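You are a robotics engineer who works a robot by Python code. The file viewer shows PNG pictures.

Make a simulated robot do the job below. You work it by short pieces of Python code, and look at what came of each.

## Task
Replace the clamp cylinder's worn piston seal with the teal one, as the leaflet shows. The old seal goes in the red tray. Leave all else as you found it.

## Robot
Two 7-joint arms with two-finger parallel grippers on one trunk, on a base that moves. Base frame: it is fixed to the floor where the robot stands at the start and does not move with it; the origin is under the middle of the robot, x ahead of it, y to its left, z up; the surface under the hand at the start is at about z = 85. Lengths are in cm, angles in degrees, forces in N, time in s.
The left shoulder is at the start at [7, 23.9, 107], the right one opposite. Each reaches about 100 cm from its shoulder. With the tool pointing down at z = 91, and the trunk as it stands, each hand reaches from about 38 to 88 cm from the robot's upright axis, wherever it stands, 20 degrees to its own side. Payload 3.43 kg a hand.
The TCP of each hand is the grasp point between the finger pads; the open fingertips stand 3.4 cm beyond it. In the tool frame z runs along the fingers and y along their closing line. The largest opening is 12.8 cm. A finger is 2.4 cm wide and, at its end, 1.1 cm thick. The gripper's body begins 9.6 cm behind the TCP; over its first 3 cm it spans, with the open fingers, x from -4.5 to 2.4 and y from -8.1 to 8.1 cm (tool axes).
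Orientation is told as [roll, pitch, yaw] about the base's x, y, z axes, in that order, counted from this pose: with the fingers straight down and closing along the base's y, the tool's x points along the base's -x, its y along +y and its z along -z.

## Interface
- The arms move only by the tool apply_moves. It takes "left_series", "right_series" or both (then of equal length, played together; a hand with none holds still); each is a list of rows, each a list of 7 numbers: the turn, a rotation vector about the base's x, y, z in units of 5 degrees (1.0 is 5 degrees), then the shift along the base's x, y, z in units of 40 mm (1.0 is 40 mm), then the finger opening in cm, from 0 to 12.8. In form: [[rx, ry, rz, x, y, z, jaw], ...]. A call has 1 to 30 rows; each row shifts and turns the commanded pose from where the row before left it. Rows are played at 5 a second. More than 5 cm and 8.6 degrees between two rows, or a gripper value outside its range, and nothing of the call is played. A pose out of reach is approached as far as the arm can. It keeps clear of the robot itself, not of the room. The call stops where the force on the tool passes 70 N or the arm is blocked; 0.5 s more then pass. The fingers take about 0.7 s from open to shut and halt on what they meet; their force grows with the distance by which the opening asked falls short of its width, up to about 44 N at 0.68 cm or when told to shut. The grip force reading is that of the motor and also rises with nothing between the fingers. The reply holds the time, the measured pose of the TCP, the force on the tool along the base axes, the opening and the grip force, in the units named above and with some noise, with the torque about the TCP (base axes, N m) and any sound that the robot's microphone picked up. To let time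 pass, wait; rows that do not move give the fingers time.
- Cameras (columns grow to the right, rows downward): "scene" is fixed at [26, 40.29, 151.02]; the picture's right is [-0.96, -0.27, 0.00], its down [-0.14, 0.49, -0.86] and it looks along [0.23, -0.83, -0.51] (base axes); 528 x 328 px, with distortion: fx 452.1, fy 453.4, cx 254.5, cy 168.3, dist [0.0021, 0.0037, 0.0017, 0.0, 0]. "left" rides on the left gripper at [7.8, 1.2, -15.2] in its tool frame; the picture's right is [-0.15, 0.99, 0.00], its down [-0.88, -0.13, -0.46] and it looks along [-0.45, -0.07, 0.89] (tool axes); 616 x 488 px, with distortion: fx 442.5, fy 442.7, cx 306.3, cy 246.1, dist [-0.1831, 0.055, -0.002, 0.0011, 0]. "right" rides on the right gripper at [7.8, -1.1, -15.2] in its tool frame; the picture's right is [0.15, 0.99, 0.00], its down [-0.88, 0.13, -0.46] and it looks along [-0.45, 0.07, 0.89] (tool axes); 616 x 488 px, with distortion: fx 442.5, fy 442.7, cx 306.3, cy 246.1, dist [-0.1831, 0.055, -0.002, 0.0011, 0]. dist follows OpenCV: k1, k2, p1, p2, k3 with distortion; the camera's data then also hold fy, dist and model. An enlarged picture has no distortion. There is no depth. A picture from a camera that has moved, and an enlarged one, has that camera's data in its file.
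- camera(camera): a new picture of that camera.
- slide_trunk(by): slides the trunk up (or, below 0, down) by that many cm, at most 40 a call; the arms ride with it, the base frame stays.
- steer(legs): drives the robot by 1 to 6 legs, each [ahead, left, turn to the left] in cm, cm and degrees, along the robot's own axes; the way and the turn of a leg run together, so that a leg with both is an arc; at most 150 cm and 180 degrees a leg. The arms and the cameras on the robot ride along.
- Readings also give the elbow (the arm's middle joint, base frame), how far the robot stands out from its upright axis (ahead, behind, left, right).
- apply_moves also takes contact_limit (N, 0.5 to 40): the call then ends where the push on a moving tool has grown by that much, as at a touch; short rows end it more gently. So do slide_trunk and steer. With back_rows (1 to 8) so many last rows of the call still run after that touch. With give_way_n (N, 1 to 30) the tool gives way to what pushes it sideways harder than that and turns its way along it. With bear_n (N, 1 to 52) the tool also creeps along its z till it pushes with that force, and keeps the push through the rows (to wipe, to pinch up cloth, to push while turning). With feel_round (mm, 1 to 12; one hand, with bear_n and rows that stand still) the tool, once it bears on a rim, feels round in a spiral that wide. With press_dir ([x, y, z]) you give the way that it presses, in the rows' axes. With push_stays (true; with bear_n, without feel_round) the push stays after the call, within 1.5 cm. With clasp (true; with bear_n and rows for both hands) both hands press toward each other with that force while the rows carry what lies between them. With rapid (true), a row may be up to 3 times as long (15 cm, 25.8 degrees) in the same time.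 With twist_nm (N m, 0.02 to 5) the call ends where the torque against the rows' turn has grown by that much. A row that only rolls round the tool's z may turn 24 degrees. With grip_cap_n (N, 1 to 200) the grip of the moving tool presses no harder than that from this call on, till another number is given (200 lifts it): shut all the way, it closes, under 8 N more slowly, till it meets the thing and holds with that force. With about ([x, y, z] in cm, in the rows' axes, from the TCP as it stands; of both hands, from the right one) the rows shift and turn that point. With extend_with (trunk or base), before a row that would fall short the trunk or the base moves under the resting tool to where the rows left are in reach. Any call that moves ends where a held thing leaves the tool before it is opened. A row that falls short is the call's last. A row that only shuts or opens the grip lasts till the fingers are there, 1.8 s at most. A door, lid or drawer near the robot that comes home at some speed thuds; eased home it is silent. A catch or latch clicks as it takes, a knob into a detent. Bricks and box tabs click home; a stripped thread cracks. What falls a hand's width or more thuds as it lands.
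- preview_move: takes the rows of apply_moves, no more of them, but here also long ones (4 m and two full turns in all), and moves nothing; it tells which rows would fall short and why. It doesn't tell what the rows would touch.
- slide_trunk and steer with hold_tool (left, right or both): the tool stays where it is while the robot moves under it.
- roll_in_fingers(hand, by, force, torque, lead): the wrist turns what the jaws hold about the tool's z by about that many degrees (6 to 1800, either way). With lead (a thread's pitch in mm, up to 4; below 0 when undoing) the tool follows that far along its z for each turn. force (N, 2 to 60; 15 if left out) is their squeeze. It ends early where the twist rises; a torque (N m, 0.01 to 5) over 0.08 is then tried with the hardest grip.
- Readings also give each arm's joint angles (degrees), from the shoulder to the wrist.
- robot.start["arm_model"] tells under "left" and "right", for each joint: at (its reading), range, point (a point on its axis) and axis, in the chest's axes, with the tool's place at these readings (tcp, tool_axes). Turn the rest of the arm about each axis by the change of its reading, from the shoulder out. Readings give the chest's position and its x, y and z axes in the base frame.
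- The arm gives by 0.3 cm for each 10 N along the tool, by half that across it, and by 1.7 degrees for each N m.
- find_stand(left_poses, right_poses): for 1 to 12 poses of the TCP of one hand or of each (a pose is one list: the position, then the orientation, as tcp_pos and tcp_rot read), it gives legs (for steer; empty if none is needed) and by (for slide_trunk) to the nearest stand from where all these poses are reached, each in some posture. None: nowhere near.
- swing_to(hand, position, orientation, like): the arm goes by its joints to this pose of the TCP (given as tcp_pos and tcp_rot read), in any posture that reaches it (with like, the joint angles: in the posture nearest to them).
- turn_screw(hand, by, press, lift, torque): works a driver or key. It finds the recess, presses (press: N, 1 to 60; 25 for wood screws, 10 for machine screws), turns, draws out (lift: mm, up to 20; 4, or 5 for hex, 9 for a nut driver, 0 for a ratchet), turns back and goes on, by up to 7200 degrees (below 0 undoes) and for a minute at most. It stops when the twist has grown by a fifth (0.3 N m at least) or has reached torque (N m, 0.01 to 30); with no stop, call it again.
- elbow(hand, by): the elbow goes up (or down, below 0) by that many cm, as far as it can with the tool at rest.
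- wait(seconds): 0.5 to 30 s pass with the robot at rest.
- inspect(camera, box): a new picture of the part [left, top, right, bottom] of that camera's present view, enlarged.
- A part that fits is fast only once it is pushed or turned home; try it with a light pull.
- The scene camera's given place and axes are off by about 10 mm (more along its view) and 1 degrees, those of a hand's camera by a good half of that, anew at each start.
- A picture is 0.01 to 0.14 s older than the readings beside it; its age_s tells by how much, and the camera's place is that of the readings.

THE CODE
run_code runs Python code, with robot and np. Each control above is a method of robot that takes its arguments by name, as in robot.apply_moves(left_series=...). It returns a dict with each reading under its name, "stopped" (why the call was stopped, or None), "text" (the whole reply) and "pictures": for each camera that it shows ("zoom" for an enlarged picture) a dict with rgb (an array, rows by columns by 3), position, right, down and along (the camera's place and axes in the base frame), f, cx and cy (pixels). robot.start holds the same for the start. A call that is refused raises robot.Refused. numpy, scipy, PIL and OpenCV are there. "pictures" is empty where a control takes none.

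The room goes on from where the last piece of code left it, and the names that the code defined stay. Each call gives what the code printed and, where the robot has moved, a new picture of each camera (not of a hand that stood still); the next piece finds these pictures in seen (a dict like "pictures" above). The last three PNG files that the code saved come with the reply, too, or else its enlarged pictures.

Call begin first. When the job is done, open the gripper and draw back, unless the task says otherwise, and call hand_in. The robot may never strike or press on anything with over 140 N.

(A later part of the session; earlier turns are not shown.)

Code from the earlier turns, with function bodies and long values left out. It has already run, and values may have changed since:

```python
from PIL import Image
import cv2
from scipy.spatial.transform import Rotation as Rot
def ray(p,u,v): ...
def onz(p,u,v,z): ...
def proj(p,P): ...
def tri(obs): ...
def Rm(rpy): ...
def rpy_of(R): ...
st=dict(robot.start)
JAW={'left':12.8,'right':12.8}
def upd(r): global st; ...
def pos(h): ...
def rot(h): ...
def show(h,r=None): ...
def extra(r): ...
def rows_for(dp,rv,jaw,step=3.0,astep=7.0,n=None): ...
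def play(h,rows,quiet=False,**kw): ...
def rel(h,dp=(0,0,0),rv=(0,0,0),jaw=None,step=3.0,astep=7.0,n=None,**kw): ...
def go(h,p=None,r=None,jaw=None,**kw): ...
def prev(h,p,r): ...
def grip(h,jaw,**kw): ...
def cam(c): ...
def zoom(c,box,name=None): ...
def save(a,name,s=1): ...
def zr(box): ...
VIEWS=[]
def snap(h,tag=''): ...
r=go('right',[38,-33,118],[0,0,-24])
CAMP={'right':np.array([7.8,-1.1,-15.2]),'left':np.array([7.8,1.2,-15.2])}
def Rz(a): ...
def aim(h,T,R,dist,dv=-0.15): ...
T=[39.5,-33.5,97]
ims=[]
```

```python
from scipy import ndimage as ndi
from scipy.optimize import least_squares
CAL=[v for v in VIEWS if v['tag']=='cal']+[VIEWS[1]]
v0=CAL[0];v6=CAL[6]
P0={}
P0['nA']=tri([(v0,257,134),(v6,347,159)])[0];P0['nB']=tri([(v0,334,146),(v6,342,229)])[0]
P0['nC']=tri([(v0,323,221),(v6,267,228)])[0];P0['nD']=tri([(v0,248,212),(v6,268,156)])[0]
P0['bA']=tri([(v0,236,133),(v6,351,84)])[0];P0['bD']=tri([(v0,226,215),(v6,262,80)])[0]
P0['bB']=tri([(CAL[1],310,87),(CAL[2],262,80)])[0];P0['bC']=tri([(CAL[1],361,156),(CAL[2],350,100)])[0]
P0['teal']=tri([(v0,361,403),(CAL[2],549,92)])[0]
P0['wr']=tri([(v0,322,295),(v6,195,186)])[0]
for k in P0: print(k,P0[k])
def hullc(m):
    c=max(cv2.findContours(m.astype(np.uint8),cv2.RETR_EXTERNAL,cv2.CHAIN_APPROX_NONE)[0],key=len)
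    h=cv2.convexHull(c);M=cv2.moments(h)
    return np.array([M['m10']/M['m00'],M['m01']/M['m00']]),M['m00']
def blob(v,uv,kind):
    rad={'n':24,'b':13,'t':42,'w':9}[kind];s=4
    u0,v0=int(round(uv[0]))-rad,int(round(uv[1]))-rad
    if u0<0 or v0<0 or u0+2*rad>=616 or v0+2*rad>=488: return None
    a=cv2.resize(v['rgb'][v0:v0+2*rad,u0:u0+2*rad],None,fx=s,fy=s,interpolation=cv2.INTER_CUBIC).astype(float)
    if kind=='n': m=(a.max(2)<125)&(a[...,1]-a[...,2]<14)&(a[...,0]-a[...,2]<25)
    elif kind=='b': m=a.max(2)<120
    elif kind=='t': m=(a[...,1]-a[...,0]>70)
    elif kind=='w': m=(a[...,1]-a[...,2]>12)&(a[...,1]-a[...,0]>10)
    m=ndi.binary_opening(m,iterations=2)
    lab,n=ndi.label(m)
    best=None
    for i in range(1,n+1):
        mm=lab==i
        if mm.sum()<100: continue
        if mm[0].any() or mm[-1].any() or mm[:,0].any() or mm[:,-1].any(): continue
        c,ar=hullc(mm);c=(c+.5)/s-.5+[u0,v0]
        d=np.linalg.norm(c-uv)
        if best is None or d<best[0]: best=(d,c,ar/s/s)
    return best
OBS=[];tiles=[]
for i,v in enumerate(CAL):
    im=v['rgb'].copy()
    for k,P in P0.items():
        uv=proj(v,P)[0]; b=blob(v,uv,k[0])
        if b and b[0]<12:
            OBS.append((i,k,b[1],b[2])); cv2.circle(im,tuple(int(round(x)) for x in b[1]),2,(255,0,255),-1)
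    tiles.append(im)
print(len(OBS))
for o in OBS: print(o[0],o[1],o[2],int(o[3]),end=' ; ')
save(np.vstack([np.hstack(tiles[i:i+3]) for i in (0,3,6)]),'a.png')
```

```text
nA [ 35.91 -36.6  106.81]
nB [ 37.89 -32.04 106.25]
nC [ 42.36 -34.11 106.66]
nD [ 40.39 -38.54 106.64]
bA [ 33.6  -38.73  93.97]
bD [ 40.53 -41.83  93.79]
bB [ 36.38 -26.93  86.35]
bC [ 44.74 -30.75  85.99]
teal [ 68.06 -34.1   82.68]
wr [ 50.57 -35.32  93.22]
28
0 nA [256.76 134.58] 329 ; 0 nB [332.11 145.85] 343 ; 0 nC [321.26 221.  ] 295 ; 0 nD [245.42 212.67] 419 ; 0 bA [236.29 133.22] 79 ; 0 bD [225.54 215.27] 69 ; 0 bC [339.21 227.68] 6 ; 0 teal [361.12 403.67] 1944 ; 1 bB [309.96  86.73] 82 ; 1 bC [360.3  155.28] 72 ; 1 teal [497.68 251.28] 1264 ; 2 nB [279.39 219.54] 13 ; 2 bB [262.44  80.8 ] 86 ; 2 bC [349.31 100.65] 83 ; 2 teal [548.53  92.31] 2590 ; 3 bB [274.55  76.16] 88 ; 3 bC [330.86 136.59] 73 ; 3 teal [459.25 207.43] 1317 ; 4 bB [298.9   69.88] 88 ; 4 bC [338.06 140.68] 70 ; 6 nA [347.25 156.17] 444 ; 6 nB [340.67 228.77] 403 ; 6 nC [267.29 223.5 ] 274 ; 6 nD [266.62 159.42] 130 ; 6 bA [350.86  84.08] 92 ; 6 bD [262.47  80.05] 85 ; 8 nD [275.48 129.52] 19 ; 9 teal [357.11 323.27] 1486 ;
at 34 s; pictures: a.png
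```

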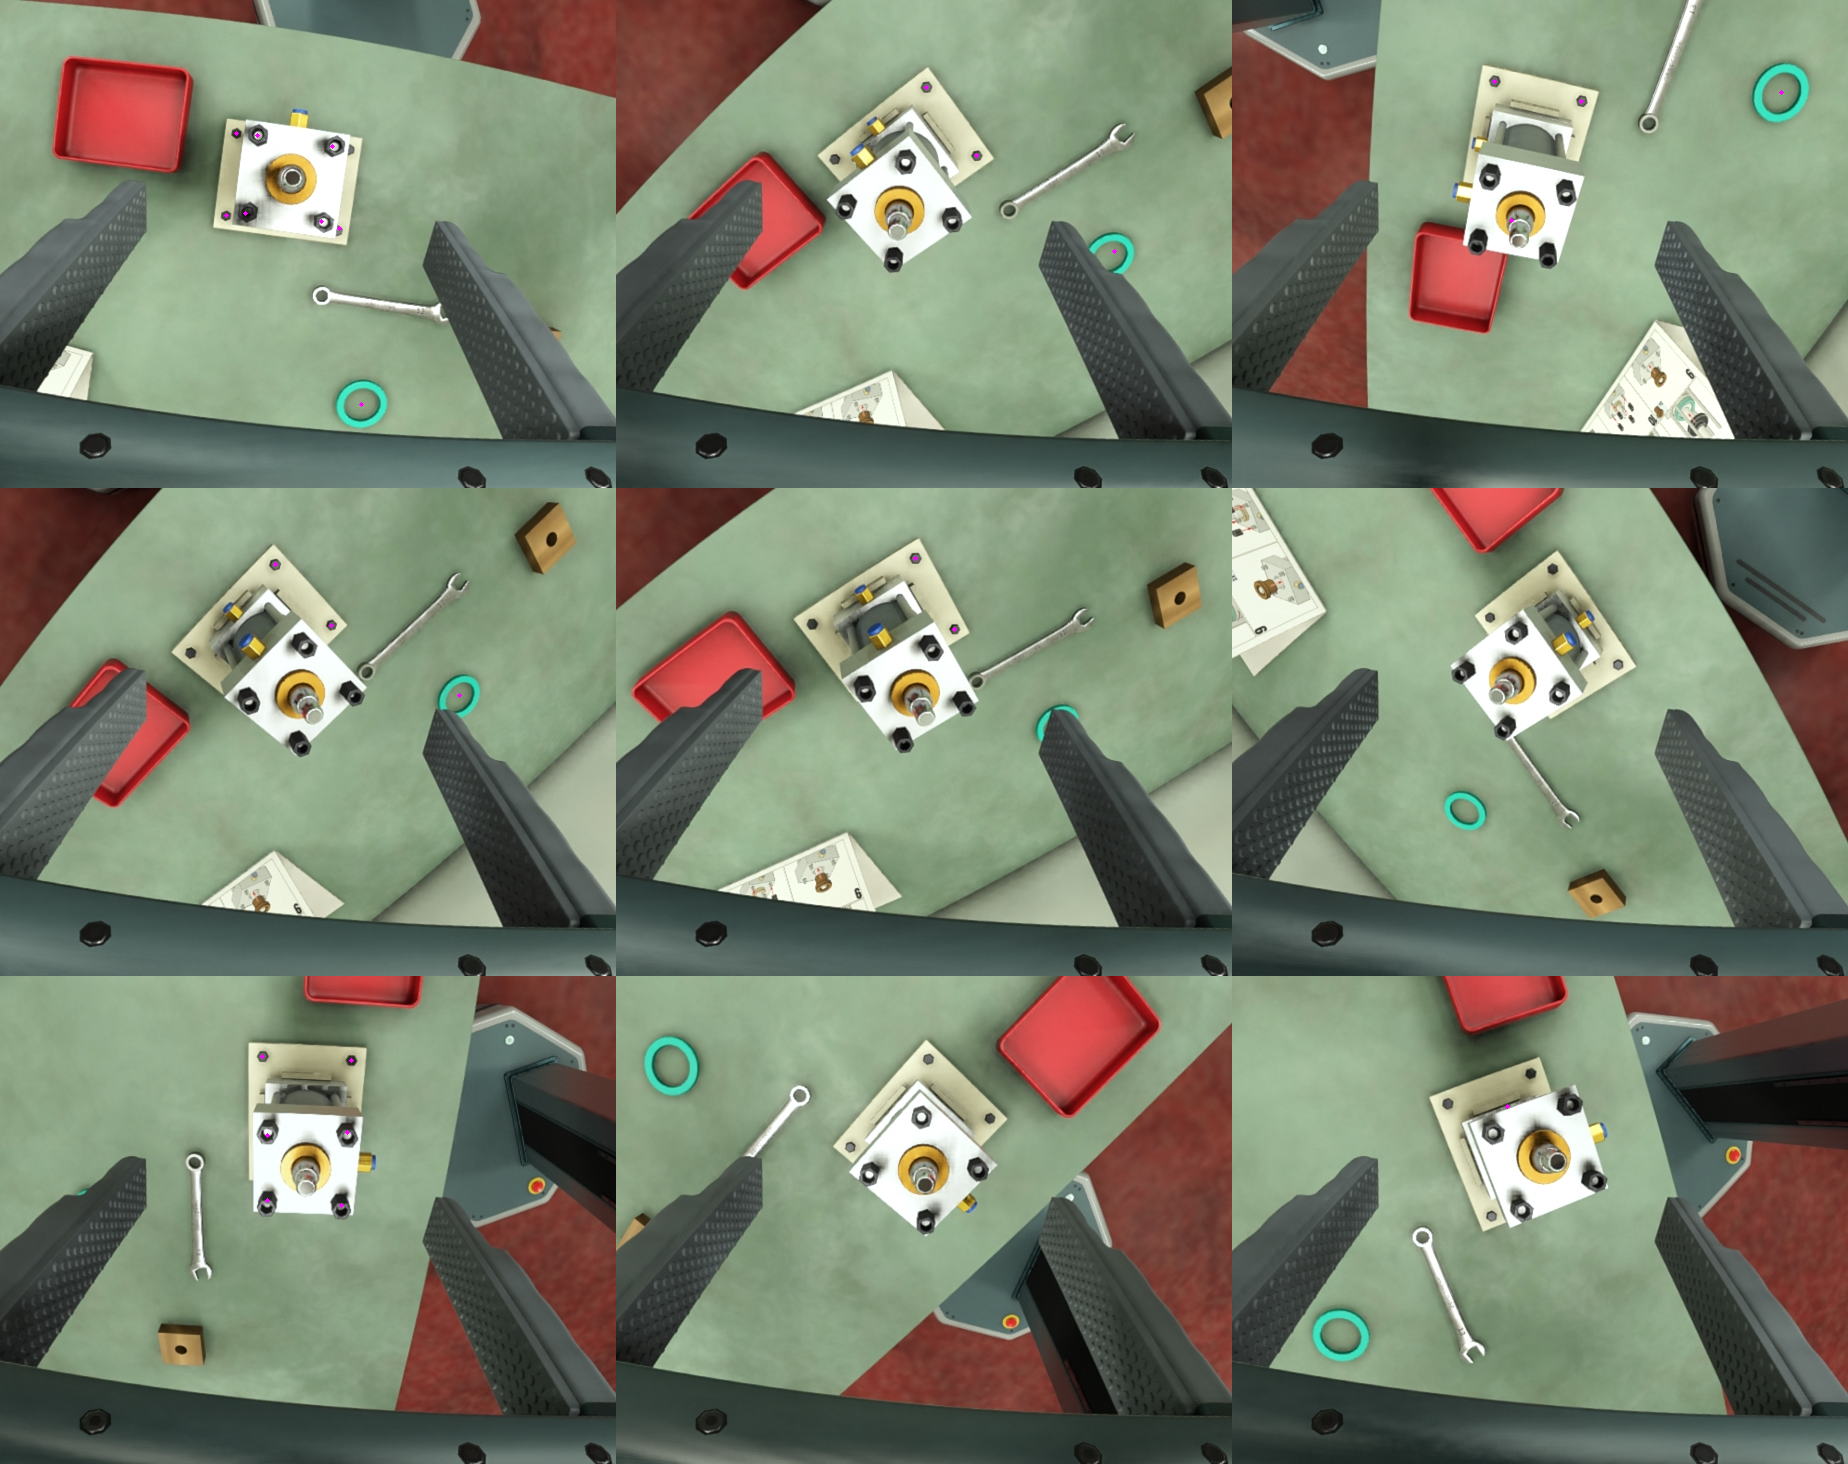

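```python
picks={0:dict(nA=(257,135),nB=(334,146),nC=(323,221),nD=(247,212),bA=(236,133),bD=(226,215),teal=(361,403),wr=(322,295)),
1:dict(nA=(846,206),nB=(905,161),nC=(952,219),nD=(893,259),bA=(834,159),bB=(926,87),bC=(976,155),wr=(1008,210)),
2:dict(nA=(1477,242),nB=(1489,177),nC=(1565,192),nD=(1548,255),bB=(1494,81),bC=(1581,101),teal=(1781,92),wr=(1648,122)),
3:dict(nA=(248,699),nB=(304,646),nC=(352,693),nD=(300,743),bA=(190,652),bB=(275,564),bC=(331,625),wr=(366,672),blk=(551,539)),
4:dict(nA=(864,689),nB=(931,648),nC=(964,702),nD=(903,739),bA=(812,624),bB=(915,558),bC=(954,629),blk=(1179,598)),
5:dict(nA=(1516,632),nB=(1559,692),nC=(1504,727),nD=(1463,672),bA=(1552,569),bB=(1618,664),teal=(1465,811),blk=(1596,899)),
6:dict(nA=(347,1134),nB=(341,1205),nC=(267,1204),nD=(267,1132),bA=(351,1060),bD=(262,1056),wr=(195,1162),blk=(180,1349)),
7:dict(nA=(978,1167),nB=(925,1220),nC=(869,1173),nD=(921,1116),bA=(990,1118),bD=(928,1058),bC=(850,1147),teal=(671,1065),wr=(799,1095)),
8:dict(nA=(1569,1103),nB=(1595,1180),nC=(1521,1209),nD=(1493,1132),bA=(1531,1073),bD=(1448,1103),bC=(1491,1216),teal=(1341,1335),wr=(1422,1237)),
9:dict(nA=(250,118),nB=(331,130),nC=(318,204),nD=(242,194),bA=(236,68),bB=(356,86),bD=(228,153),teal=(357,323),wr=(323,230),blk=(527,290))}
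OBS=[]
for i,d in picks.items():
    for k,uv in d.items():
        uv=np.array(uv,float)
        if i<9: uv-= [616*(i%3),488*(i//3)]
        w=0.7
        if k[0] in 'bt' and k!='blk':
            b=blob(CAL[i],uv,k[0])
            if b and b[0]<2: uv=b[1];w=1.5
        OBS.append((i,k,uv,w))
CORR={'right':np.zeros(6),'left':np.zeros(6),'scene':np.zeros(6)}
def fixcam(p,c):
    q=dict(p);M=np.stack([p['right'],p['down'],p['along']],1).astype(float)
    U,_,Vt=np.linalg.svd(M);M=U@Vt
    q['position']=np.array(p['position'])+M@c[:3]
    M=M@Rot.from_rotvec(np.radians(c[3:6])).as_matrix()
    q['right'],q['down'],q['along']=M.T
    return q
names=sorted(set(o[1] for o in OBS))
X0=np.concatenate([tri([(CAL[i],*uv) for i,k,uv,w in OBS if k==n])[0] for n in names])
def res(x):
    c=x[:6];X=x[6:].reshape(-1,3);cs=[fixcam(v,c) for v in CAL]
    return np.concatenate([(proj(cs[i],X[names.index(k)])[0]-uv)*w for i,k,uv,w in OBS]+[c*0.5])
print(np.std(res(np.r_[np.zeros(6),X0])))
s=least_squares(res,np.r_[np.zeros(6),X0],loss='soft_l1')
print(np.std(s.fun),s.x[:6],np.sqrt(np.diag(np.linalg.inv(s.jac.T@s.jac)))[:6]*np.std(s.fun))
PT={n:s.x[6:].reshape(-1,3)[i] for i,n in enumerate(names)}
for n in PT: print(n,PT[n])
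CORR['right']=s.x[:6]
for i in range(10): print(i,np.array([s.fun[2*j:2*j+2]/o[3] for j,o in enumerate(OBS) if o[0]==i]).mean(0))
```

```text
6.988377794336375
0.8454564111874594 [ 0.45 -0.47  0.46  0.21  0.84 -0.24] [0.08 0.1  0.42 0.11 0.15 0.27]
bA [ 32.25 -37.87  85.92]
bB [ 37.28 -26.53  85.61]
bC [ 45.53 -30.18  85.66]
bD [ 40.43 -41.51  85.94]
blk [ 66.71 -10.35  86.95]
nA [ 35.12 -35.5  101.59]
nB [ 37.4  -30.32 101.72]
nC [ 42.59 -32.57 101.61]
nD [ 40.32 -37.76 101.62]
teal [ 67.02 -32.74  84.98]
wr [ 52.18 -33.76  85.5 ]
0 [1.4  0.56]
1 [0.01 0.53]
2 [-0.77  0.39]
3 [1.08 0.05]
4 [-0.67 -0.64]
5 [ 0.47 -0.14]
6 [-0.3  -2.11]
7 [-0.9   0.49]
8 [ 0.39 -0.5 ]
9 [-0.24  0.15]
at 34 s; pictures: none, as the robot has not moved
```

```python
def cam(c):
    p=fixcam(robot.camera(camera=c)['pictures'][c],CORR[c]); return p
def zoom(c,box,name=None):
    p=fixcam(robot.inspect(camera=c,box=[float(x) for x in box])['pictures']['zoom'],CORR[c])
    if name: Image.fromarray(p['rgb']).save(name)
    return p
def zat(c,P,half,name=None):
    p=cam(c);u,v=proj(p,P)[0];H,W=p['rgb'].shape[:2]
    hw=half;hh=half*H/W
    u=np.clip(u,hw,W-hw);v=np.clip(v,hh,H-hh)
    return zoom(c,[u-hw,v-hh,u+hw,v+hh],name)
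def settle(h,t=0.6):
    upd(robot.wait(seconds=t)); show(h)
_go=go
def go(h,p=None,r=None,jaw=None,**kw):
    rr=_go(h,p,r,jaw,**kw)
    if p is not None and np.linalg.norm(pos(h)-np.array(p))>0.8 and not rr['stopped']: print('!!! SHORT',pos(h),p)
    return rr
YAW=-23.8
go('right',[44,-40,118],[0,0,YAW],jaw=0)
go('right',[52,-47,110],[0,0,YAW])
go('right',[52,-47,91.5],[0,0,YAW])
rel('right',[0,0,-5],step=0.15,contact_limit=3)
settle('right')
zat('scene',pos('right')+[0,0,-1],44,'a.png')
```

```text
>> right joints allow a turn about the tool's z of: [130.0, -250.0]
right p [ 44.09 -39.95 118.  ] r [ -0.2  -0.1 -24.1] F [-0.9, 0.4, 0.0] T [-0.02, -0.03, 0.01] w 0.0 gf 34.1 t 36.4 
  >> right joints allow a turn about the tool's z of: [140.0, -230.0]
right p [ 51.96 -46.95 110.  ] r [  0.1  -0.2 -23.7] F [1.2, -0.9, -0.5] T [0.01, 0.03, -0.03] w 0.0 gf 33.7 t 38.1 
  >> right joints allow a turn about the tool's z of: [140.0, -230.0]
right p [ 51.82 -46.85  91.68] r [  0.2   0.2 -23.8] F [-0.5, -0.3, -0.5] T [0.02, -0.01, 0.01] w 0.0 gf 34.2 t 40.1 
  >> right joints allow a turn about the tool's z of: [140.0, -230.0] | stopped in row 24 (right hand): the force on the tool changed by as much as was asked; the commanded pose now lies on the row's line, as far along as the tool got
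right p [ 52.07 -47.12  88.38] r [  0.2   0.2 -23.8] F [-0.2, 0.1, 1.0] T [0.04, 0.03, -0.02] w 0.0 gf 33.8 t 45.3 STOP:stopped in row 24 (right hand): the force on the tool changed by as much as was asked; the commanded pose now lies on the row's line, as far along as the tool got
right p [ 52.07 -47.12  88.38] r [  0.2   0.2 -23.8] F [0.0, 0.6, 1.6] T [-0.01, 0.02, 0.01] w 0.0 gf 34.0 t 45.9
at 46 s; pictures: scene, right, a.png
```

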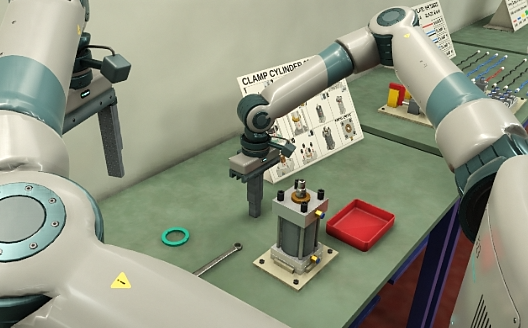

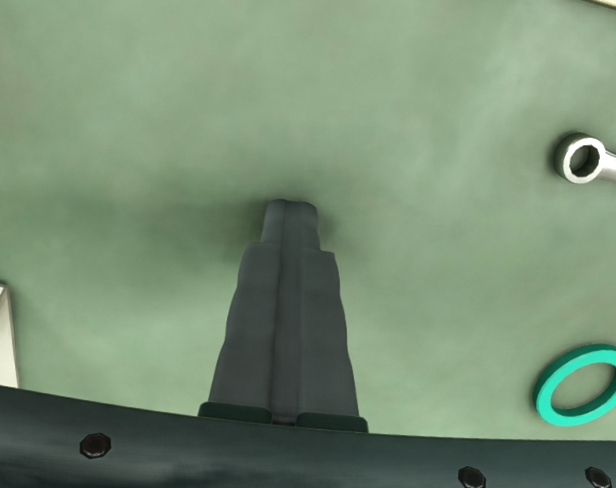

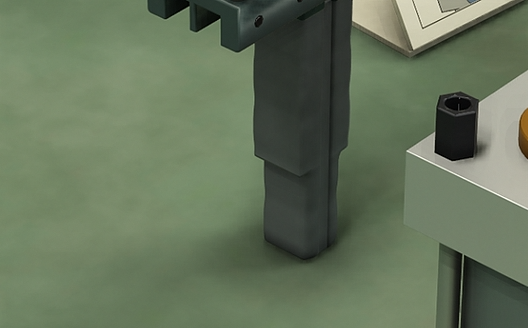

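```python
def fine(h,p,r=None,tol=0.04,it=4,verbose=True):
    for i in range(it):
        e=np.array(p)-pos(h)
        ea=0
        if r is not None:
            R=np.array(r,float); R=R if R.shape==(3,3) else Rm(R)
            ea=np.degrees(np.linalg.norm(Rot.from_matrix(R@rot(h).T).as_rotvec()))
        if np.linalg.norm(e)<tol and ea<0.25: break
        _go(h,p,r,quiet=True)
    if verbose: show(h)
def extra(r):
    keys=('time_s','left_','right_','trunk travel','robot x','stands out','chest ','right joints allow','left joints allow','stopped in row')
    L=[l for l in r['text'].split('\n') if l.strip() and not l.startswith(keys)]
    if L: print('  >>',' | '.join(L))
def show(h,r=None):
    print(h[0].upper(),'p',pos(h),'r',np.array(st[h+'_tcp_rot']),'F',st[h+'_contact_force'],'T',st[h+'_torque'],'w',st[h+'_grip_width'],'gf',st[h+'_finger_force'],'t',st['time_s'],'STOP:' +str(st['stopped'])[:90] if st.get('stopped') else '')
C=np.mean([PT[k][:2] for k in ('nA','nB','nC','nD')],0);print(C)
rel('right',[0,0,25])
go('right',[*C,112],[0,0,YAW]); fine('right',[*C,111],[0,0,YAW])
rel('right',[0,0,-5],step=0.15,contact_limit=3); settle('right')
za=zat('scene',[*C,102],44,'a.png')
rel('right',[0,0,1.5]);go('right',[*PT['nB'][:2],110]);fine('right',[*PT['nB'][:2],107.5],[0,0,YAW])
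rel('right',[0,0,-3],step=0.15,contact_limit=3); settle('right')
zb=zat('scene',[*C,102],44,'b.png')
rel('right',[0,0,6])
```

```text
[ 38.86 -34.04]
R p [ 52.16 -46.93 113.64] r [  0.2   0.2 -23.8] F [0.1, 0.4, 0.9] T [-0.01, 0.04, -0.01] w 0.0 gf 33.9 t 48.4 
R p [ 38.57 -34.33 111.73] r [  0.1   0.1 -23.8] F [0.4, -0.9, 0.3] T [0.02, -0.01, 0.01] w 0.0 gf 33.9 t 50.4 
R p [ 38.88 -34.05 111.01] r [  0.    0.1 -23.7] F [-0.3, 0.7, -0.2] T [0.01, -0.02, 0.0] w 0.0 gf 34.1 t 52.2 
R p [ 38.8  -33.93 108.5 ] r [  0.    0.2 -23.7] F [0.5, -0.3, 0.9] T [-0.01, -0.01, -0.02] w 0.0 gf 34.1 t 56.6 STOP:stopped in row 20 (right hand): the force on the tool changed by as much as was asked; the
R p [ 38.79 -33.92 108.5 ] r [  0.    0.2 -23.7] F [1.1, 0.1, 0.9] T [0.01, -0.02, -0.02] w 0.0 gf 34.4 t 57.2 
R p [ 38.91 -34.03 110.01] r [  0.1   0.2 -23.7] F [0.5, 0.9, 0.2] T [0.01, 0.0, 0.01] w 0.0 gf 34.0 t 57.9 
R p [ 37.15 -30.33 110.1 ] r [  0.    0.2 -23.7] F [-0.7, -0.1, 0.3] T [-0.01, 0.02, -0.02] w 0.0 gf 34.3 t 59.0 
R p [ 37.45 -30.37 107.57] r [  0.1   0.2 -23.9] F [0.2, -0.4, 0.2] T [0.0, 0.0, -0.01] w 0.0 gf 33.8 t 61.8 
R p [ 37.51 -30.2  106.03] r [  0.1   0.4 -23.8] F [-0.6, 0.4, 1.2] T [0.01, -0.01, 0.02] w 0.0 gf 33.8 t 64.9 STOP:stopped in row 13 (right hand): the force on the tool changed by as much as was asked; the
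R p [ 37.49 -30.22 106.03] r [  0.2   0.3 -23.8] F [-0.6, 0.6, -0.4] T [-0.02, -0.01, 0.01] w 0.0 gf 33.8 t 65.5 
R p [ 37.53 -30.28 112.16] r [  0.1   0.4 -23.8] F [0.1, 0.8, 0.5] T [-0.01, 0.03, -0.01] w 0.0 gf 34.4 t 66.6
at 67 s; pictures: scene, right, a.png, b.png
```

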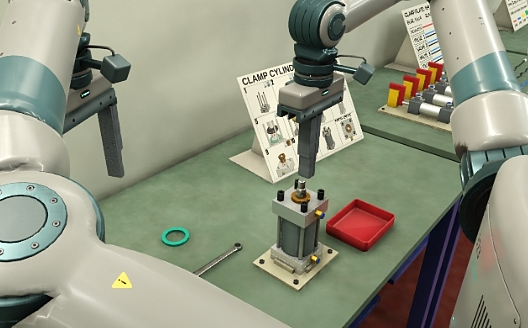

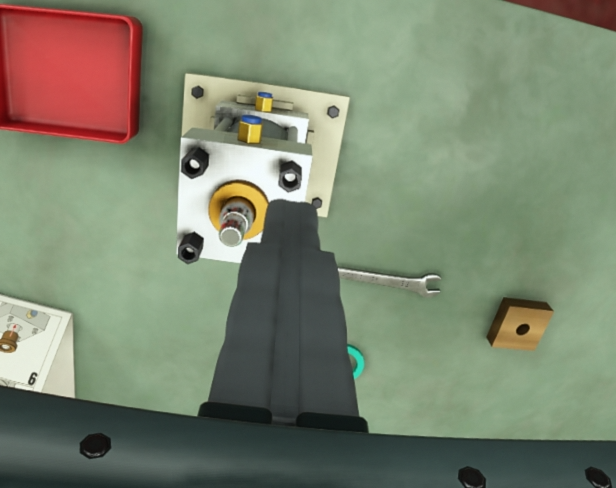

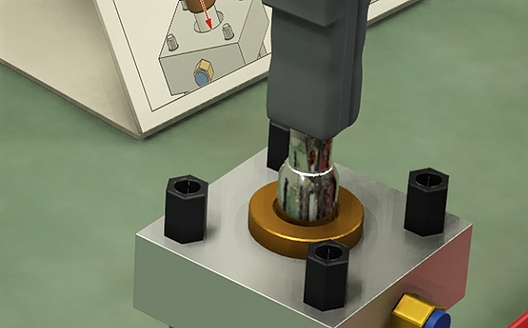

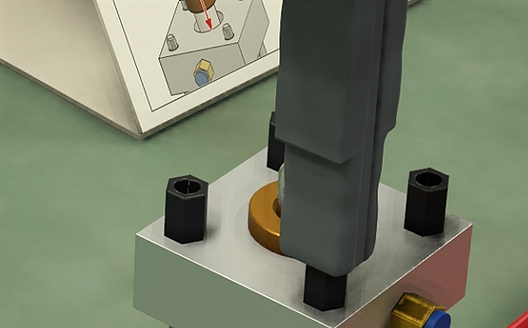

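```python
def rect(p,c,z,half,n=600,grid=1.0,yaw=0):
    # top view: image up = +x(rotated by yaw), image left = +y
    s=np.linspace(half,-half,n);A,B=np.meshgrid(s,s,indexing='ij')
    Q=np.stack([A.ravel(),B.ravel(),np.zeros(n*n)],1)@Rz(yaw).T+[c[0],c[1],z]
    uv=proj(p,Q).reshape(n,n,2).astype(np.float32)
    im=cv2.remap(p['rgb'],uv[...,0],uv[...,1],cv2.INTER_CUBIC)
    if grid:
        for g in np.arange(-np.floor(half/grid),np.floor(half/grid)+1)*grid:
            k=int(round((half-g)/(2*half)*(n-1)))
            L=14 if abs(g)>1e-6 else 30
            for a,b in (((k,0),(k,L)),((0,k),(L,k)),((k,n-1),(k,n-1-L)),((n-1,k),(n-1-L,k))): cv2.line(im,a,b,(255,0,255),1)
        cv2.drawMarker(im,(n//2,n//2),(255,0,255),cv2.MARKER_CROSS,12,1)
    return im
def unrect(px,py,c,half,n=600,yaw=0):
    a=half-py/(n-1)*2*half;b=half-px/(n-1)*2*half
    return (Rz(yaw)@[a,b,0])[:2]+np.array(c[:2])
def gam(a,g=0.55): return (255*(a/255.)**g).astype(np.uint8)
fw=Rz(YAW)@[1,0,0];lf=Rz(YAW)@[0,1,0]
go('right',np.r_[C,111]+fw*3.5,[0,0,YAW],jaw=12.8); fine('right',np.r_[C,111]+fw*3.5,[0,0,YAW]); settle('right')
ZN=102.65
tiles=[]
for k in ('nC','nD','nB','nA'):
    z=zat('right',[*PT[k][:2],ZN],52)
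    tiles.append(gam(rect(z,PT[k],ZN,1.2,n=480,grid=0.5)))
save(np.vstack([np.hstack(tiles[:2]),np.hstack(tiles[2:])]),'a.png')
z=zat('right',[*C,101],125,'b.png')
```

```text
R p [ 42.04 -35.39 110.89] r [ -0.2  -0.3 -23.7] F [0.4, 0.3, -1.1] T [0.02, 0.03, 0.0] w 12.78 gf 0.1 t 67.8 
R p [ 41.99 -35.24 111.  ] r [ -0.2  -0.2 -24.2] F [-0.6, 0.3, 0.3] T [0.06, 0.0, 0.02] w 12.78 gf 0.0 t 69.8 
R p [ 41.99 -35.24 110.99] r [ -0.2  -0.2 -24.2] F [-0.1, 0.3, -0.1] T [0.0, 0.02, 0.02] w 12.78 gf 0.2 t 70.4
at 70 s; pictures: scene, right, a.png, b.png
```

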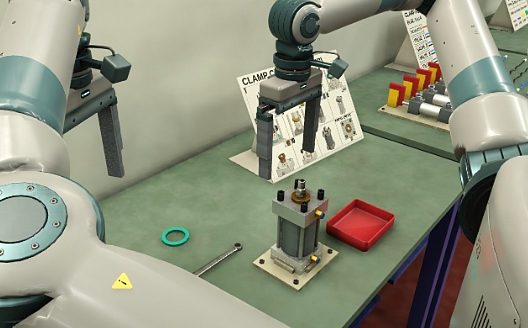

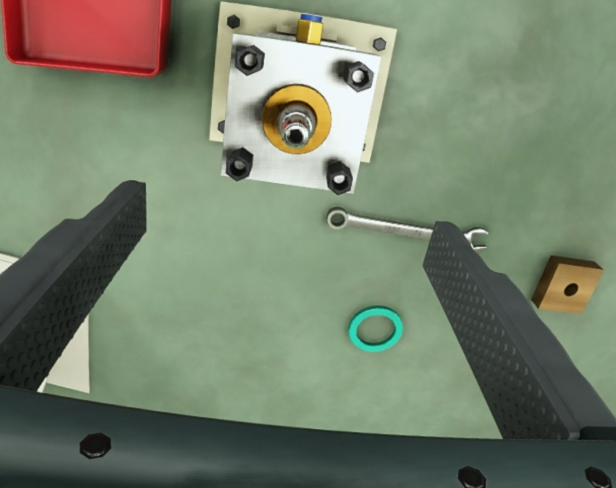

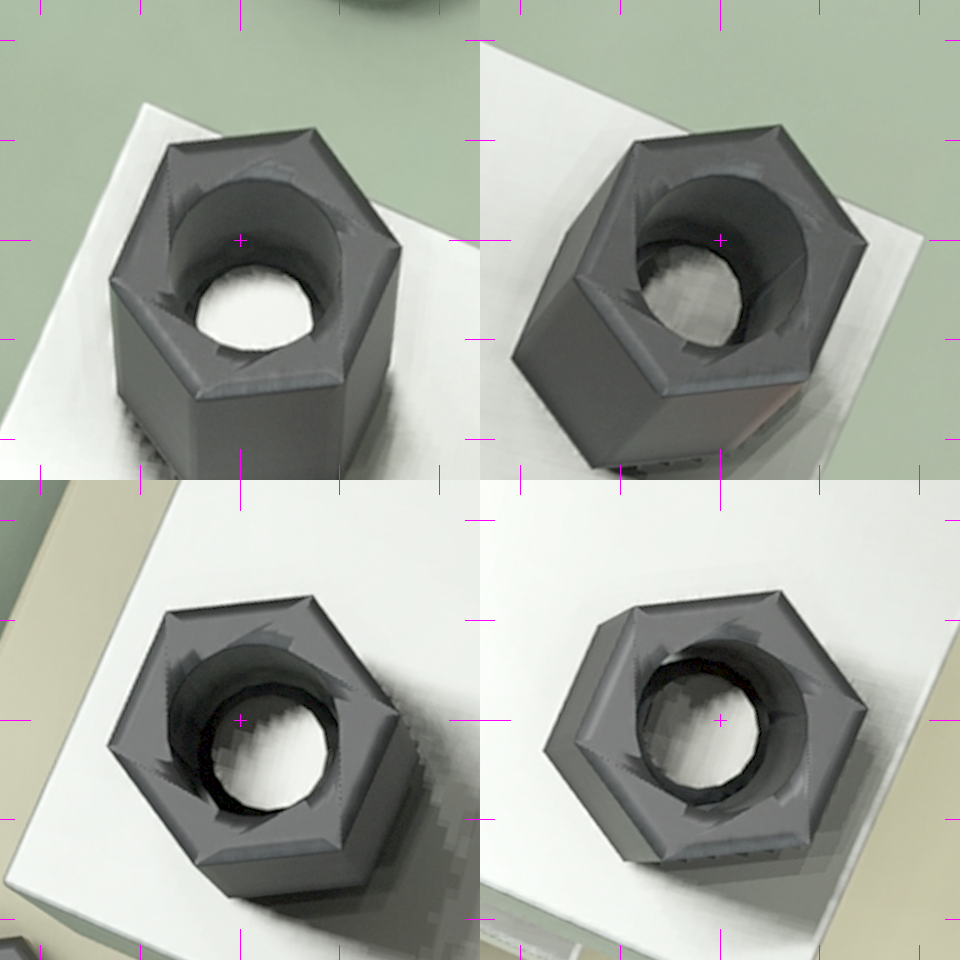

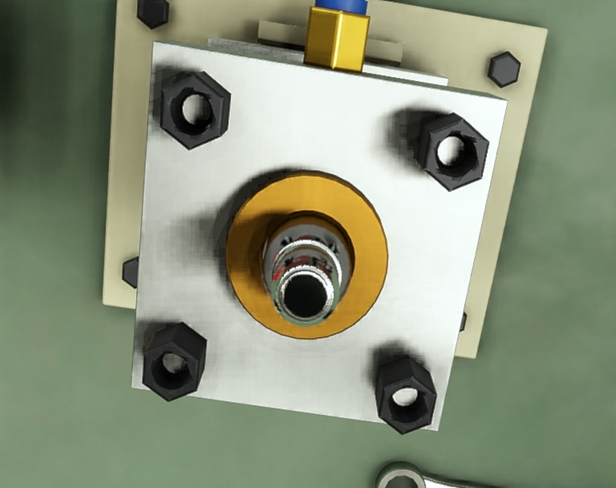

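```python
C=np.array([38.79,-34.08])
def avgpose(h,n=3):
    P=[];Rr=[]
    for i in range(n):
        upd(robot.wait(seconds=0.5));P.append(pos(h));Rr.append(st[h+'_tcp_rot'])
    return np.array(P),np.array(Rr)
print(avgpose('right',4))
for d in [(0,-.1,0)]*4+[(0,.1,0)]*4+[(.1,0,0)]*3+[(-.1,0,0)]*3+[(0,0,.1)]*3+[(0,0,-.1)]*3:
    rel('right',d,quiet=True); print(d,pos('right'),st['right_tcp_rot'],st['right_joint angles'])
```

```text
(array([[ 41.99, -35.24, 110.99],
       [ 41.99, -35.24, 110.99],
       [ 41.99, -35.24, 110.99],
       [ 41.99, -35.24, 110.99]]), array([[ -0.2,  -0.2, -24.2],
       [ -0.2,  -0.2, -24.2],
       [ -0.2,  -0.2, -24.2],
       [ -0.2,  -0.2, -24.2]]))
(0, -0.1, 0) [ 41.99 -35.24 110.99] [-0.2, -0.2, -24.2] [-21.5, 121.9, 37.0, 127.6, 120.0, -81.1, 75.5]
(0, -0.1, 0) [ 42.11 -35.39 111.11] [-0.2, -0.1, -24.2] [-21.4, 121.7, 36.9, 127.5, 119.9, -81.3, 75.3]
(0, -0.1, 0) [ 42.07 -35.57 110.96] [-0.2, -0.1, -24.2] [-21.4, 121.5, 36.7, 127.5, 119.7, -81.3, 75.2]
(0, -0.1, 0) [ 42.04 -35.67 111.  ] [-0.2, -0.1, -24.2] [-21.3, 121.4, 36.6, 127.4, 119.7, -81.5, 74.9]
(0, 0.1, 0) [ 42.02 -35.66 110.98] [-0.2, -0.2, -24.2] [-21.3, 121.3, 36.6, 127.4, 119.7, -81.5, 75.0]
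(0, 0.1, 0) [ 42.   -35.38 111.03] [-0.2, -0.2, -24.2] [-21.4, 121.7, 36.7, 127.5, 119.8, -81.2, 75.2]
(0, 0.1, 0) [ 41.99 -35.37 111.02] [-0.2, -0.2, -24.2] [-21.4, 121.7, 36.7, 127.5, 119.8, -81.2, 75.2]
(0, 0.1, 0) [ 42.25 -35.19 111.04] [-0.2, -0.2, -24.2] [-21.6, 122.0, 36.8, 127.7, 119.9, -80.9, 75.5]
(0.1, 0, 0) [ 42.22 -35.26 110.96] [-0.2, -0.1, -24.2] [-21.7, 122.1, 36.8, 127.5, 119.9, -80.8, 75.4]
(0.1, 0, 0) [ 42.26 -35.24 110.92] [-0.2, -0.2, -24.2] [-21.7, 122.2, 36.8, 127.3, 120.0, -80.8, 75.3]
(0.1, 0, 0) [ 42.31 -35.29 110.87] [-0.2, -0.1, -24.2] [-21.8, 122.1, 36.8, 127.3, 119.9, -80.8, 75.2]
(-0.1, 0, 0) [ 42.25 -35.23 110.95] [-0.2, -0.2, -24.2] [-21.7, 122.1, 36.7, 127.4, 119.9, -80.8, 75.3]
(-0.1, 0, 0) [ 42.18 -35.44 110.98] [-0.1, -0.2, -24.2] [-21.5, 121.9, 36.7, 127.6, 119.8, -80.9, 75.3]
(-0.1, 0, 0) [ 42.18 -35.44 110.98] [-0.2, -0.2, -24.2] [-21.5, 121.9, 36.7, 127.6, 119.8, -80.9, 75.3]
(0, 0, 0.1) [ 41.92 -35.3  111.15] [-0.2, -0.2, -24.2] [-21.3, 121.9, 36.7, 127.7, 119.9, -81.0, 75.4]
(0, 0, 0.1) [ 42.04 -35.26 111.11] [-0.2, -0.2, -24.2] [-21.3, 121.9, 36.7, 127.6, 120.0, -81.1, 75.3]
(0, 0, 0.1) [ 42.15 -35.41 111.07] [-0.2, -0.2, -24.2] [-21.2, 121.9, 36.7, 127.5, 120.1, -81.2, 75.2]
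(0, 0, -0.1) [ 42.05 -35.39 111.16] [-0.2, -0.2, -24.2] [-21.2, 121.9, 36.6, 127.6, 120.0, -81.1, 75.3]
(0, 0, -0.1) [ 41.99 -35.29 111.04] [-0.1, -0.2, -24.2] [-21.3, 121.9, 36.6, 127.7, 120.0, -80.9, 75.4]
(0, 0, -0.1) [ 42.07 -35.4  110.82] [-0.2, -0.1, -24.2] [-21.5, 121.9, 36.5, 127.7, 119.8, -80.8, 75.4]
at 83 s; pictures: scene
```

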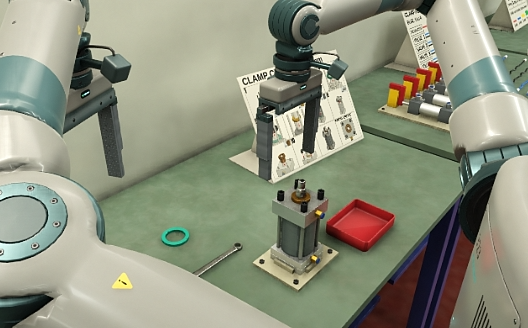

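```python
base=None
for d in [(0,0,0),(0,-.1,0),(0,-.1,0),(0,.1,0),(0,.1,0),(.1,0,0),(.1,0,0),(-.1,0,0),(-.1,0,0),(0,0,.1),(0,0,-.1),(0,0,0),(0,0,0)]:
    rel('right',d,quiet=True)
    z=zoom('right',[220,30,400,200])
    g=cv2.cvtColor(rect(z,C,102.0,4.2,n=420,grid=0),cv2.COLOR_RGB2GRAY).astype(np.float32)
    if base is None: base=g;z0=z;p0=pos('right')
    z2=dict(z0);z2['rgb']=z['rgb']
    g2=cv2.cvtColor(rect(z2,C,102.0,4.2,n=420,grid=0),cv2.COLOR_RGB2GRAY).astype(np.float32)
    def sh(g):
        W=np.eye(2,3,dtype=np.float32);_,W=cv2.findTransformECC(base,g,W,cv2.MOTION_TRANSLATION,(3,100,1e-6),None,15);return W[::-1,2]*0.02
    print(d,'read',pos('right')-p0,'seen move',sh(g2),'residual',sh(g),z['position']-z0['position'])
```

```text
(0, 0, 0) read [0. 0. 0.] seen move [-0. -0.] residual [-0. -0.] [0. 0. 0.]
(0, -0.1, 0) read [ 0.01 -0.03  0.02] seen move [-0.07 -0.06] residual [-0.09  0.23] [-0.03 -0.26  0.02]
(0, -0.1, 0) read [-0.07  0.    0.16] seen move [-0.09 -0.13] residual [-0.06  0.11] [-0.07 -0.22  0.18]
(0, 0.1, 0) read [-0.07  0.03  0.04] seen move [-0.05  0.02] residual [0.02 0.17] [-0.08 -0.11  0.16]
(0, 0.1, 0) read [-0.09  0.02  0.04] seen move [-0.06  0.03] residual [0.02 0.18] [-0.1  -0.12  0.16]
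(0.1, 0, 0) read [ 0.   -0.12  0.02] seen move [-0.01  0.03] residual [-0.    0.11] [-0.01 -0.07  0.01]
(0.1, 0, 0) read [0.19 0.12 0.12] seen move [0.14 0.03] residual [-0.03 -0.03] [0.18 0.13 0.07]
(-0.1, 0, 0) read [0.12 0.05 0.22] seen move [ 0.08 -0.03] residual [0.05 0.09] [ 0.03 -0.12  0.09]
(-0.1, 0, 0) read [-0.11  0.15  0.21] seen move [-0.04  0.04] residual [0.03 0.3 ] [-0.1  -0.21  0.24]
(0, 0, 0.1) read [-0.02  0.09  0.3 ] seen move [-0.03 -0.02] residual [-0.03  0.13] [-0.03 -0.12  0.22]
(0, 0, -0.1) read [-0.04  0.09  0.11] seen move [-0.06  0.01] residual [-0.12  0.11] [-0.   -0.04  0.3 ]
(0, 0, 0) read [-0.05  0.1   0.08] seen move [-0.07  0.02] residual [-0.11  0.11] [-0.01 -0.03  0.28]
(0, 0, 0) read [-0.05  0.1   0.08] seen move [-0.08  0.03] residual [-0.12  0.11] [-0.01 -0.03  0.27]
at 90 s; pictures: scene, 151_zoom.png, 153_zoom.png, 155_zoom.png
```

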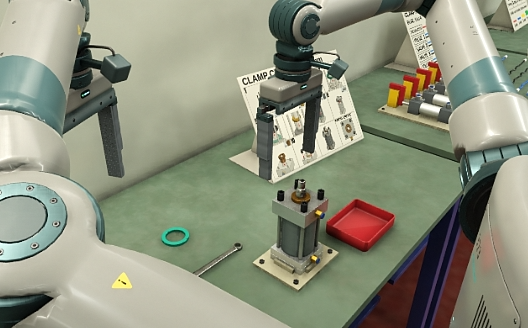

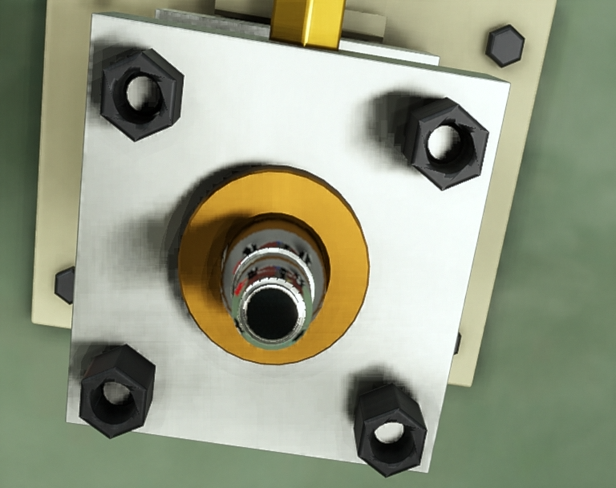

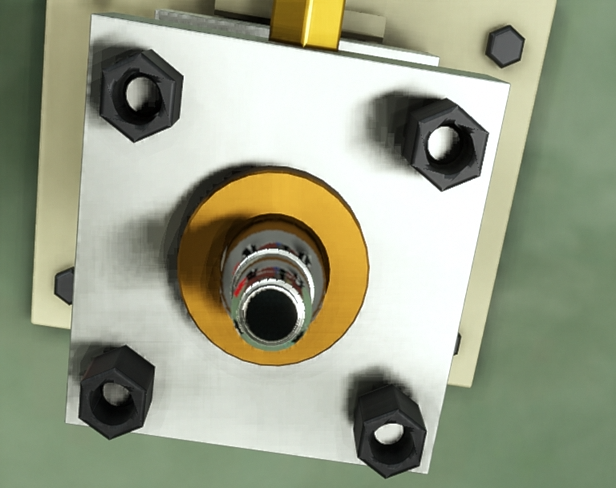

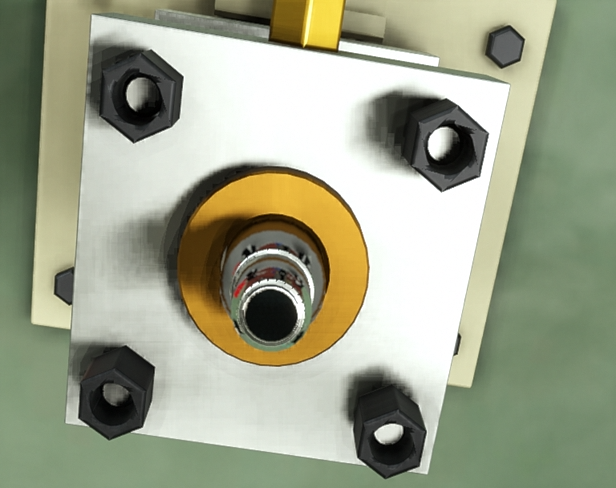

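```python
EST={h:dict(p=pos(h).copy(),R=rot(h).copy(),v=np.ones(3)*0.1**2,va=np.ones(3)*0.2**2,last=None) for h in ('left','right')}
def kupd(h):
    E=EST[h];m=pos(h);F=np.array(st[h+'_contact_force'],float)-LOAD[h];Tq=np.array(st[h+'_torque'],float)
    if E['last'] is not None and np.abs(m-E['last'][0]).max()<0.025: newp=False
    else: newp=True
    newr=E['last'] is None or np.abs(np.array(st[h+'_tcp_rot'])-E['last'][1]).max()>0.15
    E['last']=(m.copy(),np.array(st[h+'_tcp_rot']))
    Rr=0.1**2+(0.03*max(0,np.linalg.norm(F)-1.5))**2
    if newp or E['v'].max()>0.1:
        if np.linalg.norm(F)>3:
            z=rot(h)[:,2];m=m-(0.015*F+0.015*z*(F@z))
        e=m-E['p']
        if np.abs(e).max()>0.55+3*np.sqrt(E['v'].max())+3*(np.sqrt(Rr)-0.1): print('  (re-anchor',e,')');E['v']+=1
        K=E['v']/(E['v']+Rr);E['p']=E['p']+K*e;E['v']=E['v']*(1-K)
    if newr or E['va'].max()>0.5:
        e=np.degrees(Rot.from_matrix(rot(h)@E['R'].T).as_rotvec())
        if np.abs(e).max()>1.5+3*np.sqrt(E['va'].max())+3*np.linalg.norm(Tq): print('  (re-anchor rot',e,')');E['va']+=9
        K=E['va']/(E['va']+0.2**2+(2*np.linalg.norm(Tq))**2);E['R']=Rot.from_rotvec(np.radians(K*e)).as_matrix()@E['R'];E['va']=E['va']*(1-K)
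LOAD={'left':np.zeros(3),'right':np.zeros(3)}
def ep(h): return EST[h]['p'].copy()
def eR(h): return EST[h]['R'].copy()
def loosen(h,v=(1,1,1),va=(0,0,0)):
    EST[h]['v']=EST[h]['v']+np.array(v,float);EST[h]['va']=EST[h]['va']+np.array(va,float);EST[h]['last']=None
def show(h,r=None):
    print(h[0].upper(),'est',ep(h),rpy_of(eR(h)),'| p',pos(h),'r',np.array(st[h+'_tcp_rot']),'F',st[h+'_contact_force'],'T',st[h+'_torque'],'w',st[h+'_grip_width'],'gf',st[h+'_finger_force'],'STOP:' +str(st['stopped'])[:110] if st.get('stopped') else '')
def play(h,rows,quiet=False,**kw):
    E=EST[h]
    for i in range(0,len(rows),30):
        ch=[[float(x) for x in q] for q in rows[i:i+30]]
        r=upd(robot.apply_moves(**{h+'_series':ch},**kw))
        if not quiet or r['stopped']: extra(r)
        # dead reckoning, row by row
        P=[E['p'].copy()];Rs=[E['R'].copy()]
        ab=np.array(kw.get('about',(0,0,0)),float);abt=E['R'].T@ab
        for q in ch:
            Rn=Rot.from_rotvec(np.radians(np.array(q[:3])*5)).as_matrix()@Rs[-1]
            P.append(P[-1]+Rs[-1]@abt+np.array(q[3:6])*4-Rn@abt);Rs.append(Rn)
        L=np.linalg.norm(P[-1]-P[0]);A=np.degrees(np.linalg.norm(Rot.from_matrix(Rs[-1]@Rs[0].T).as_rotvec()))
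        if r['stopped']:
            best=None
            for j in range(len(ch)):
                for t in np.linspace(0,1,21):
                    pp=P[j]+(P[j+1]-P[j])*t;RR=Rot.from_rotvec(np.radians(np.array(ch[j][:3])*5*t)).as_matrix()@Rs[j]
                    c=np.sum((pp-pos(h))**2)/0.01+np.sum(np.degrees(Rot.from_matrix(RR@rot(h).T).as_rotvec())**2)/0.04
                    if best is None or c<best[0]: best=(c,pp,RR)
            E['p'],E['R']=best[1],best[2]
            if L>1e-6: E['v']=E['v']+(0.1*(P[-1]-P[0])/L)**2
            if A>0.1: E['va']=E['va']+np.array([0.01,0.01,0.1])
        else: E['p'],E['R']=P[-1],Rs[-1]
        E['v']=E['v']+(0.0007*L)**2+(0.0003*A)**2+0.003**2;E['va']=E['va']+(0.001*A)**2+(0.002*L)**2
        if 'bear_n' in kw:
            d=np.array(kw.get('press_dir',E['R'][:,2]),float);loosen(h,d**2*25)
        if 'feel_round' in kw or 'give_way_n' in kw: loosen(h,(1,1,1),(1,1,1) if 'give_way_n' in kw else (0,0,0))
        kupd(h)
        if r['stopped']: break
    JAW[h]=rows[-1][6]
    if not quiet: show(h)
    return r
def asR(r):
    R=np.array(r,float); return R if R.shape==(3,3) else Rm(R)
def go(h,p=None,r=None,jaw=None,**kw):
    dp=np.zeros(3) if p is None else np.array(p,float)-ep(h)
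    rv=np.zeros(3) if r is None else np.degrees(Rot.from_matrix(asR(r)@eR(h).T).as_rotvec())
    rr=rel(h,dp,rv,jaw,**kw)
    if p is not None and np.linalg.norm(pos(h)-np.array(p))>0.8 and not rr['stopped']: print('!!! SHORT',pos(h),p)
    return rr
def anchor(h,n=4):
    for i in range(n):
        s=1 if i%2==0 else -1
        rel(h,(0,0,0.3*s),(0,0,1.0*s),quiet=True)
    show(h)
for i in range(10):
    s=1 if i%2==0 else -1
    rel('right',(0,0,0.3*s),(0,0,1.0*s))
```

```text
R est [ 42.01 -35.28 111.25] [ -0.2   -0.15 -23.2 ] | p [ 41.98 -35.26 111.31] r [ -0.2  -0.1 -23.2] F [0.2, -0.4, -0.1] T [0.01, 0.01, 0.01] w 12.78 gf 0.1 
R est [ 42.03 -35.28 110.94] [ -0.2   -0.07 -24.1 ] | p [ 42.06 -35.28 110.93] r [ -0.2   0.1 -23.9] F [-0.3, 0.1, 0.5] T [-0.01, -0.01, 0.0] w 12.78 gf 0.0 
R est [ 42.02 -35.26 111.24] [ -0.11  -0.14 -23.12] | p [ 42.01 -35.2  111.24] r [  0.2  -0.4 -23.2] F [0.4, -0.4, 0.8] T [0.02, -0.04, 0.02] w 12.78 gf 0.0 
R est [ 42.03 -35.28 110.99] [ -0.03  -0.15 -24.1 ] | p [ 42.05 -35.36 111.2 ] r [  0.3  -0.2 -24. ] F [-1.4, 0.1, 0.0] T [0.0, 0.0, 0.0] w 12.78 gf 0.0 
R est [ 42.   -35.29 111.31] [ -0.01  -0.16 -23.1 ] | p [ 41.86 -35.33 111.36] r [  0.1  -0.2 -23.1] F [-0.2, 0.5, 0.2] T [0.02, 0.02, -0.01] w 12.78 gf 0.1 
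R est [ 42.   -35.29 111.  ] [  0.    -0.16 -24.1 ] | p [ 42.01 -35.29 110.96] r [  0.1  -0.2 -24.1] F [-0.3, 0.5, 0.1] T [0.03, 0.04, 0.07] w 12.78 gf 0.0 
R est [ 42.02 -35.29 111.3 ] [  0.02  -0.14 -23.1 ] | p [ 42.11 -35.26 111.29] r [  0.1   0.  -23.1] F [-0.2, 0.1, 0.1] T [-0.01, 0.02, -0.03] w 12.78 gf 0.1 
R est [ 42.03 -35.27 111.  ] [  0.01  -0.13 -24.11] | p [ 42.1  -35.17 110.99] r [  0.    0.  -24.2] F [-0.5, -0.4, -1.1] T [-0.01, 0.0, -0.01] w 12.78 gf 0.0 
R est [ 42.03 -35.27 111.29] [  0.03  -0.11 -23.1 ] | p [ 42.07 -35.23 111.24] r [  0.2   0.  -23. ] F [1.1, 0.0, -0.2] T [-0.02, -0.02, 0.02] w 12.78 gf 0.0 
R est [ 42.04 -35.26 110.99] [  0.03  -0.11 -24.08] | p [ 42.1  -35.2  111.02] r [  0.   -0.1 -23.9] F [0.4, -0.7, -0.2] T [0.05, 0.0, -0.02] w 12.78 gf 0.0
at 96 s; pictures: scene
```

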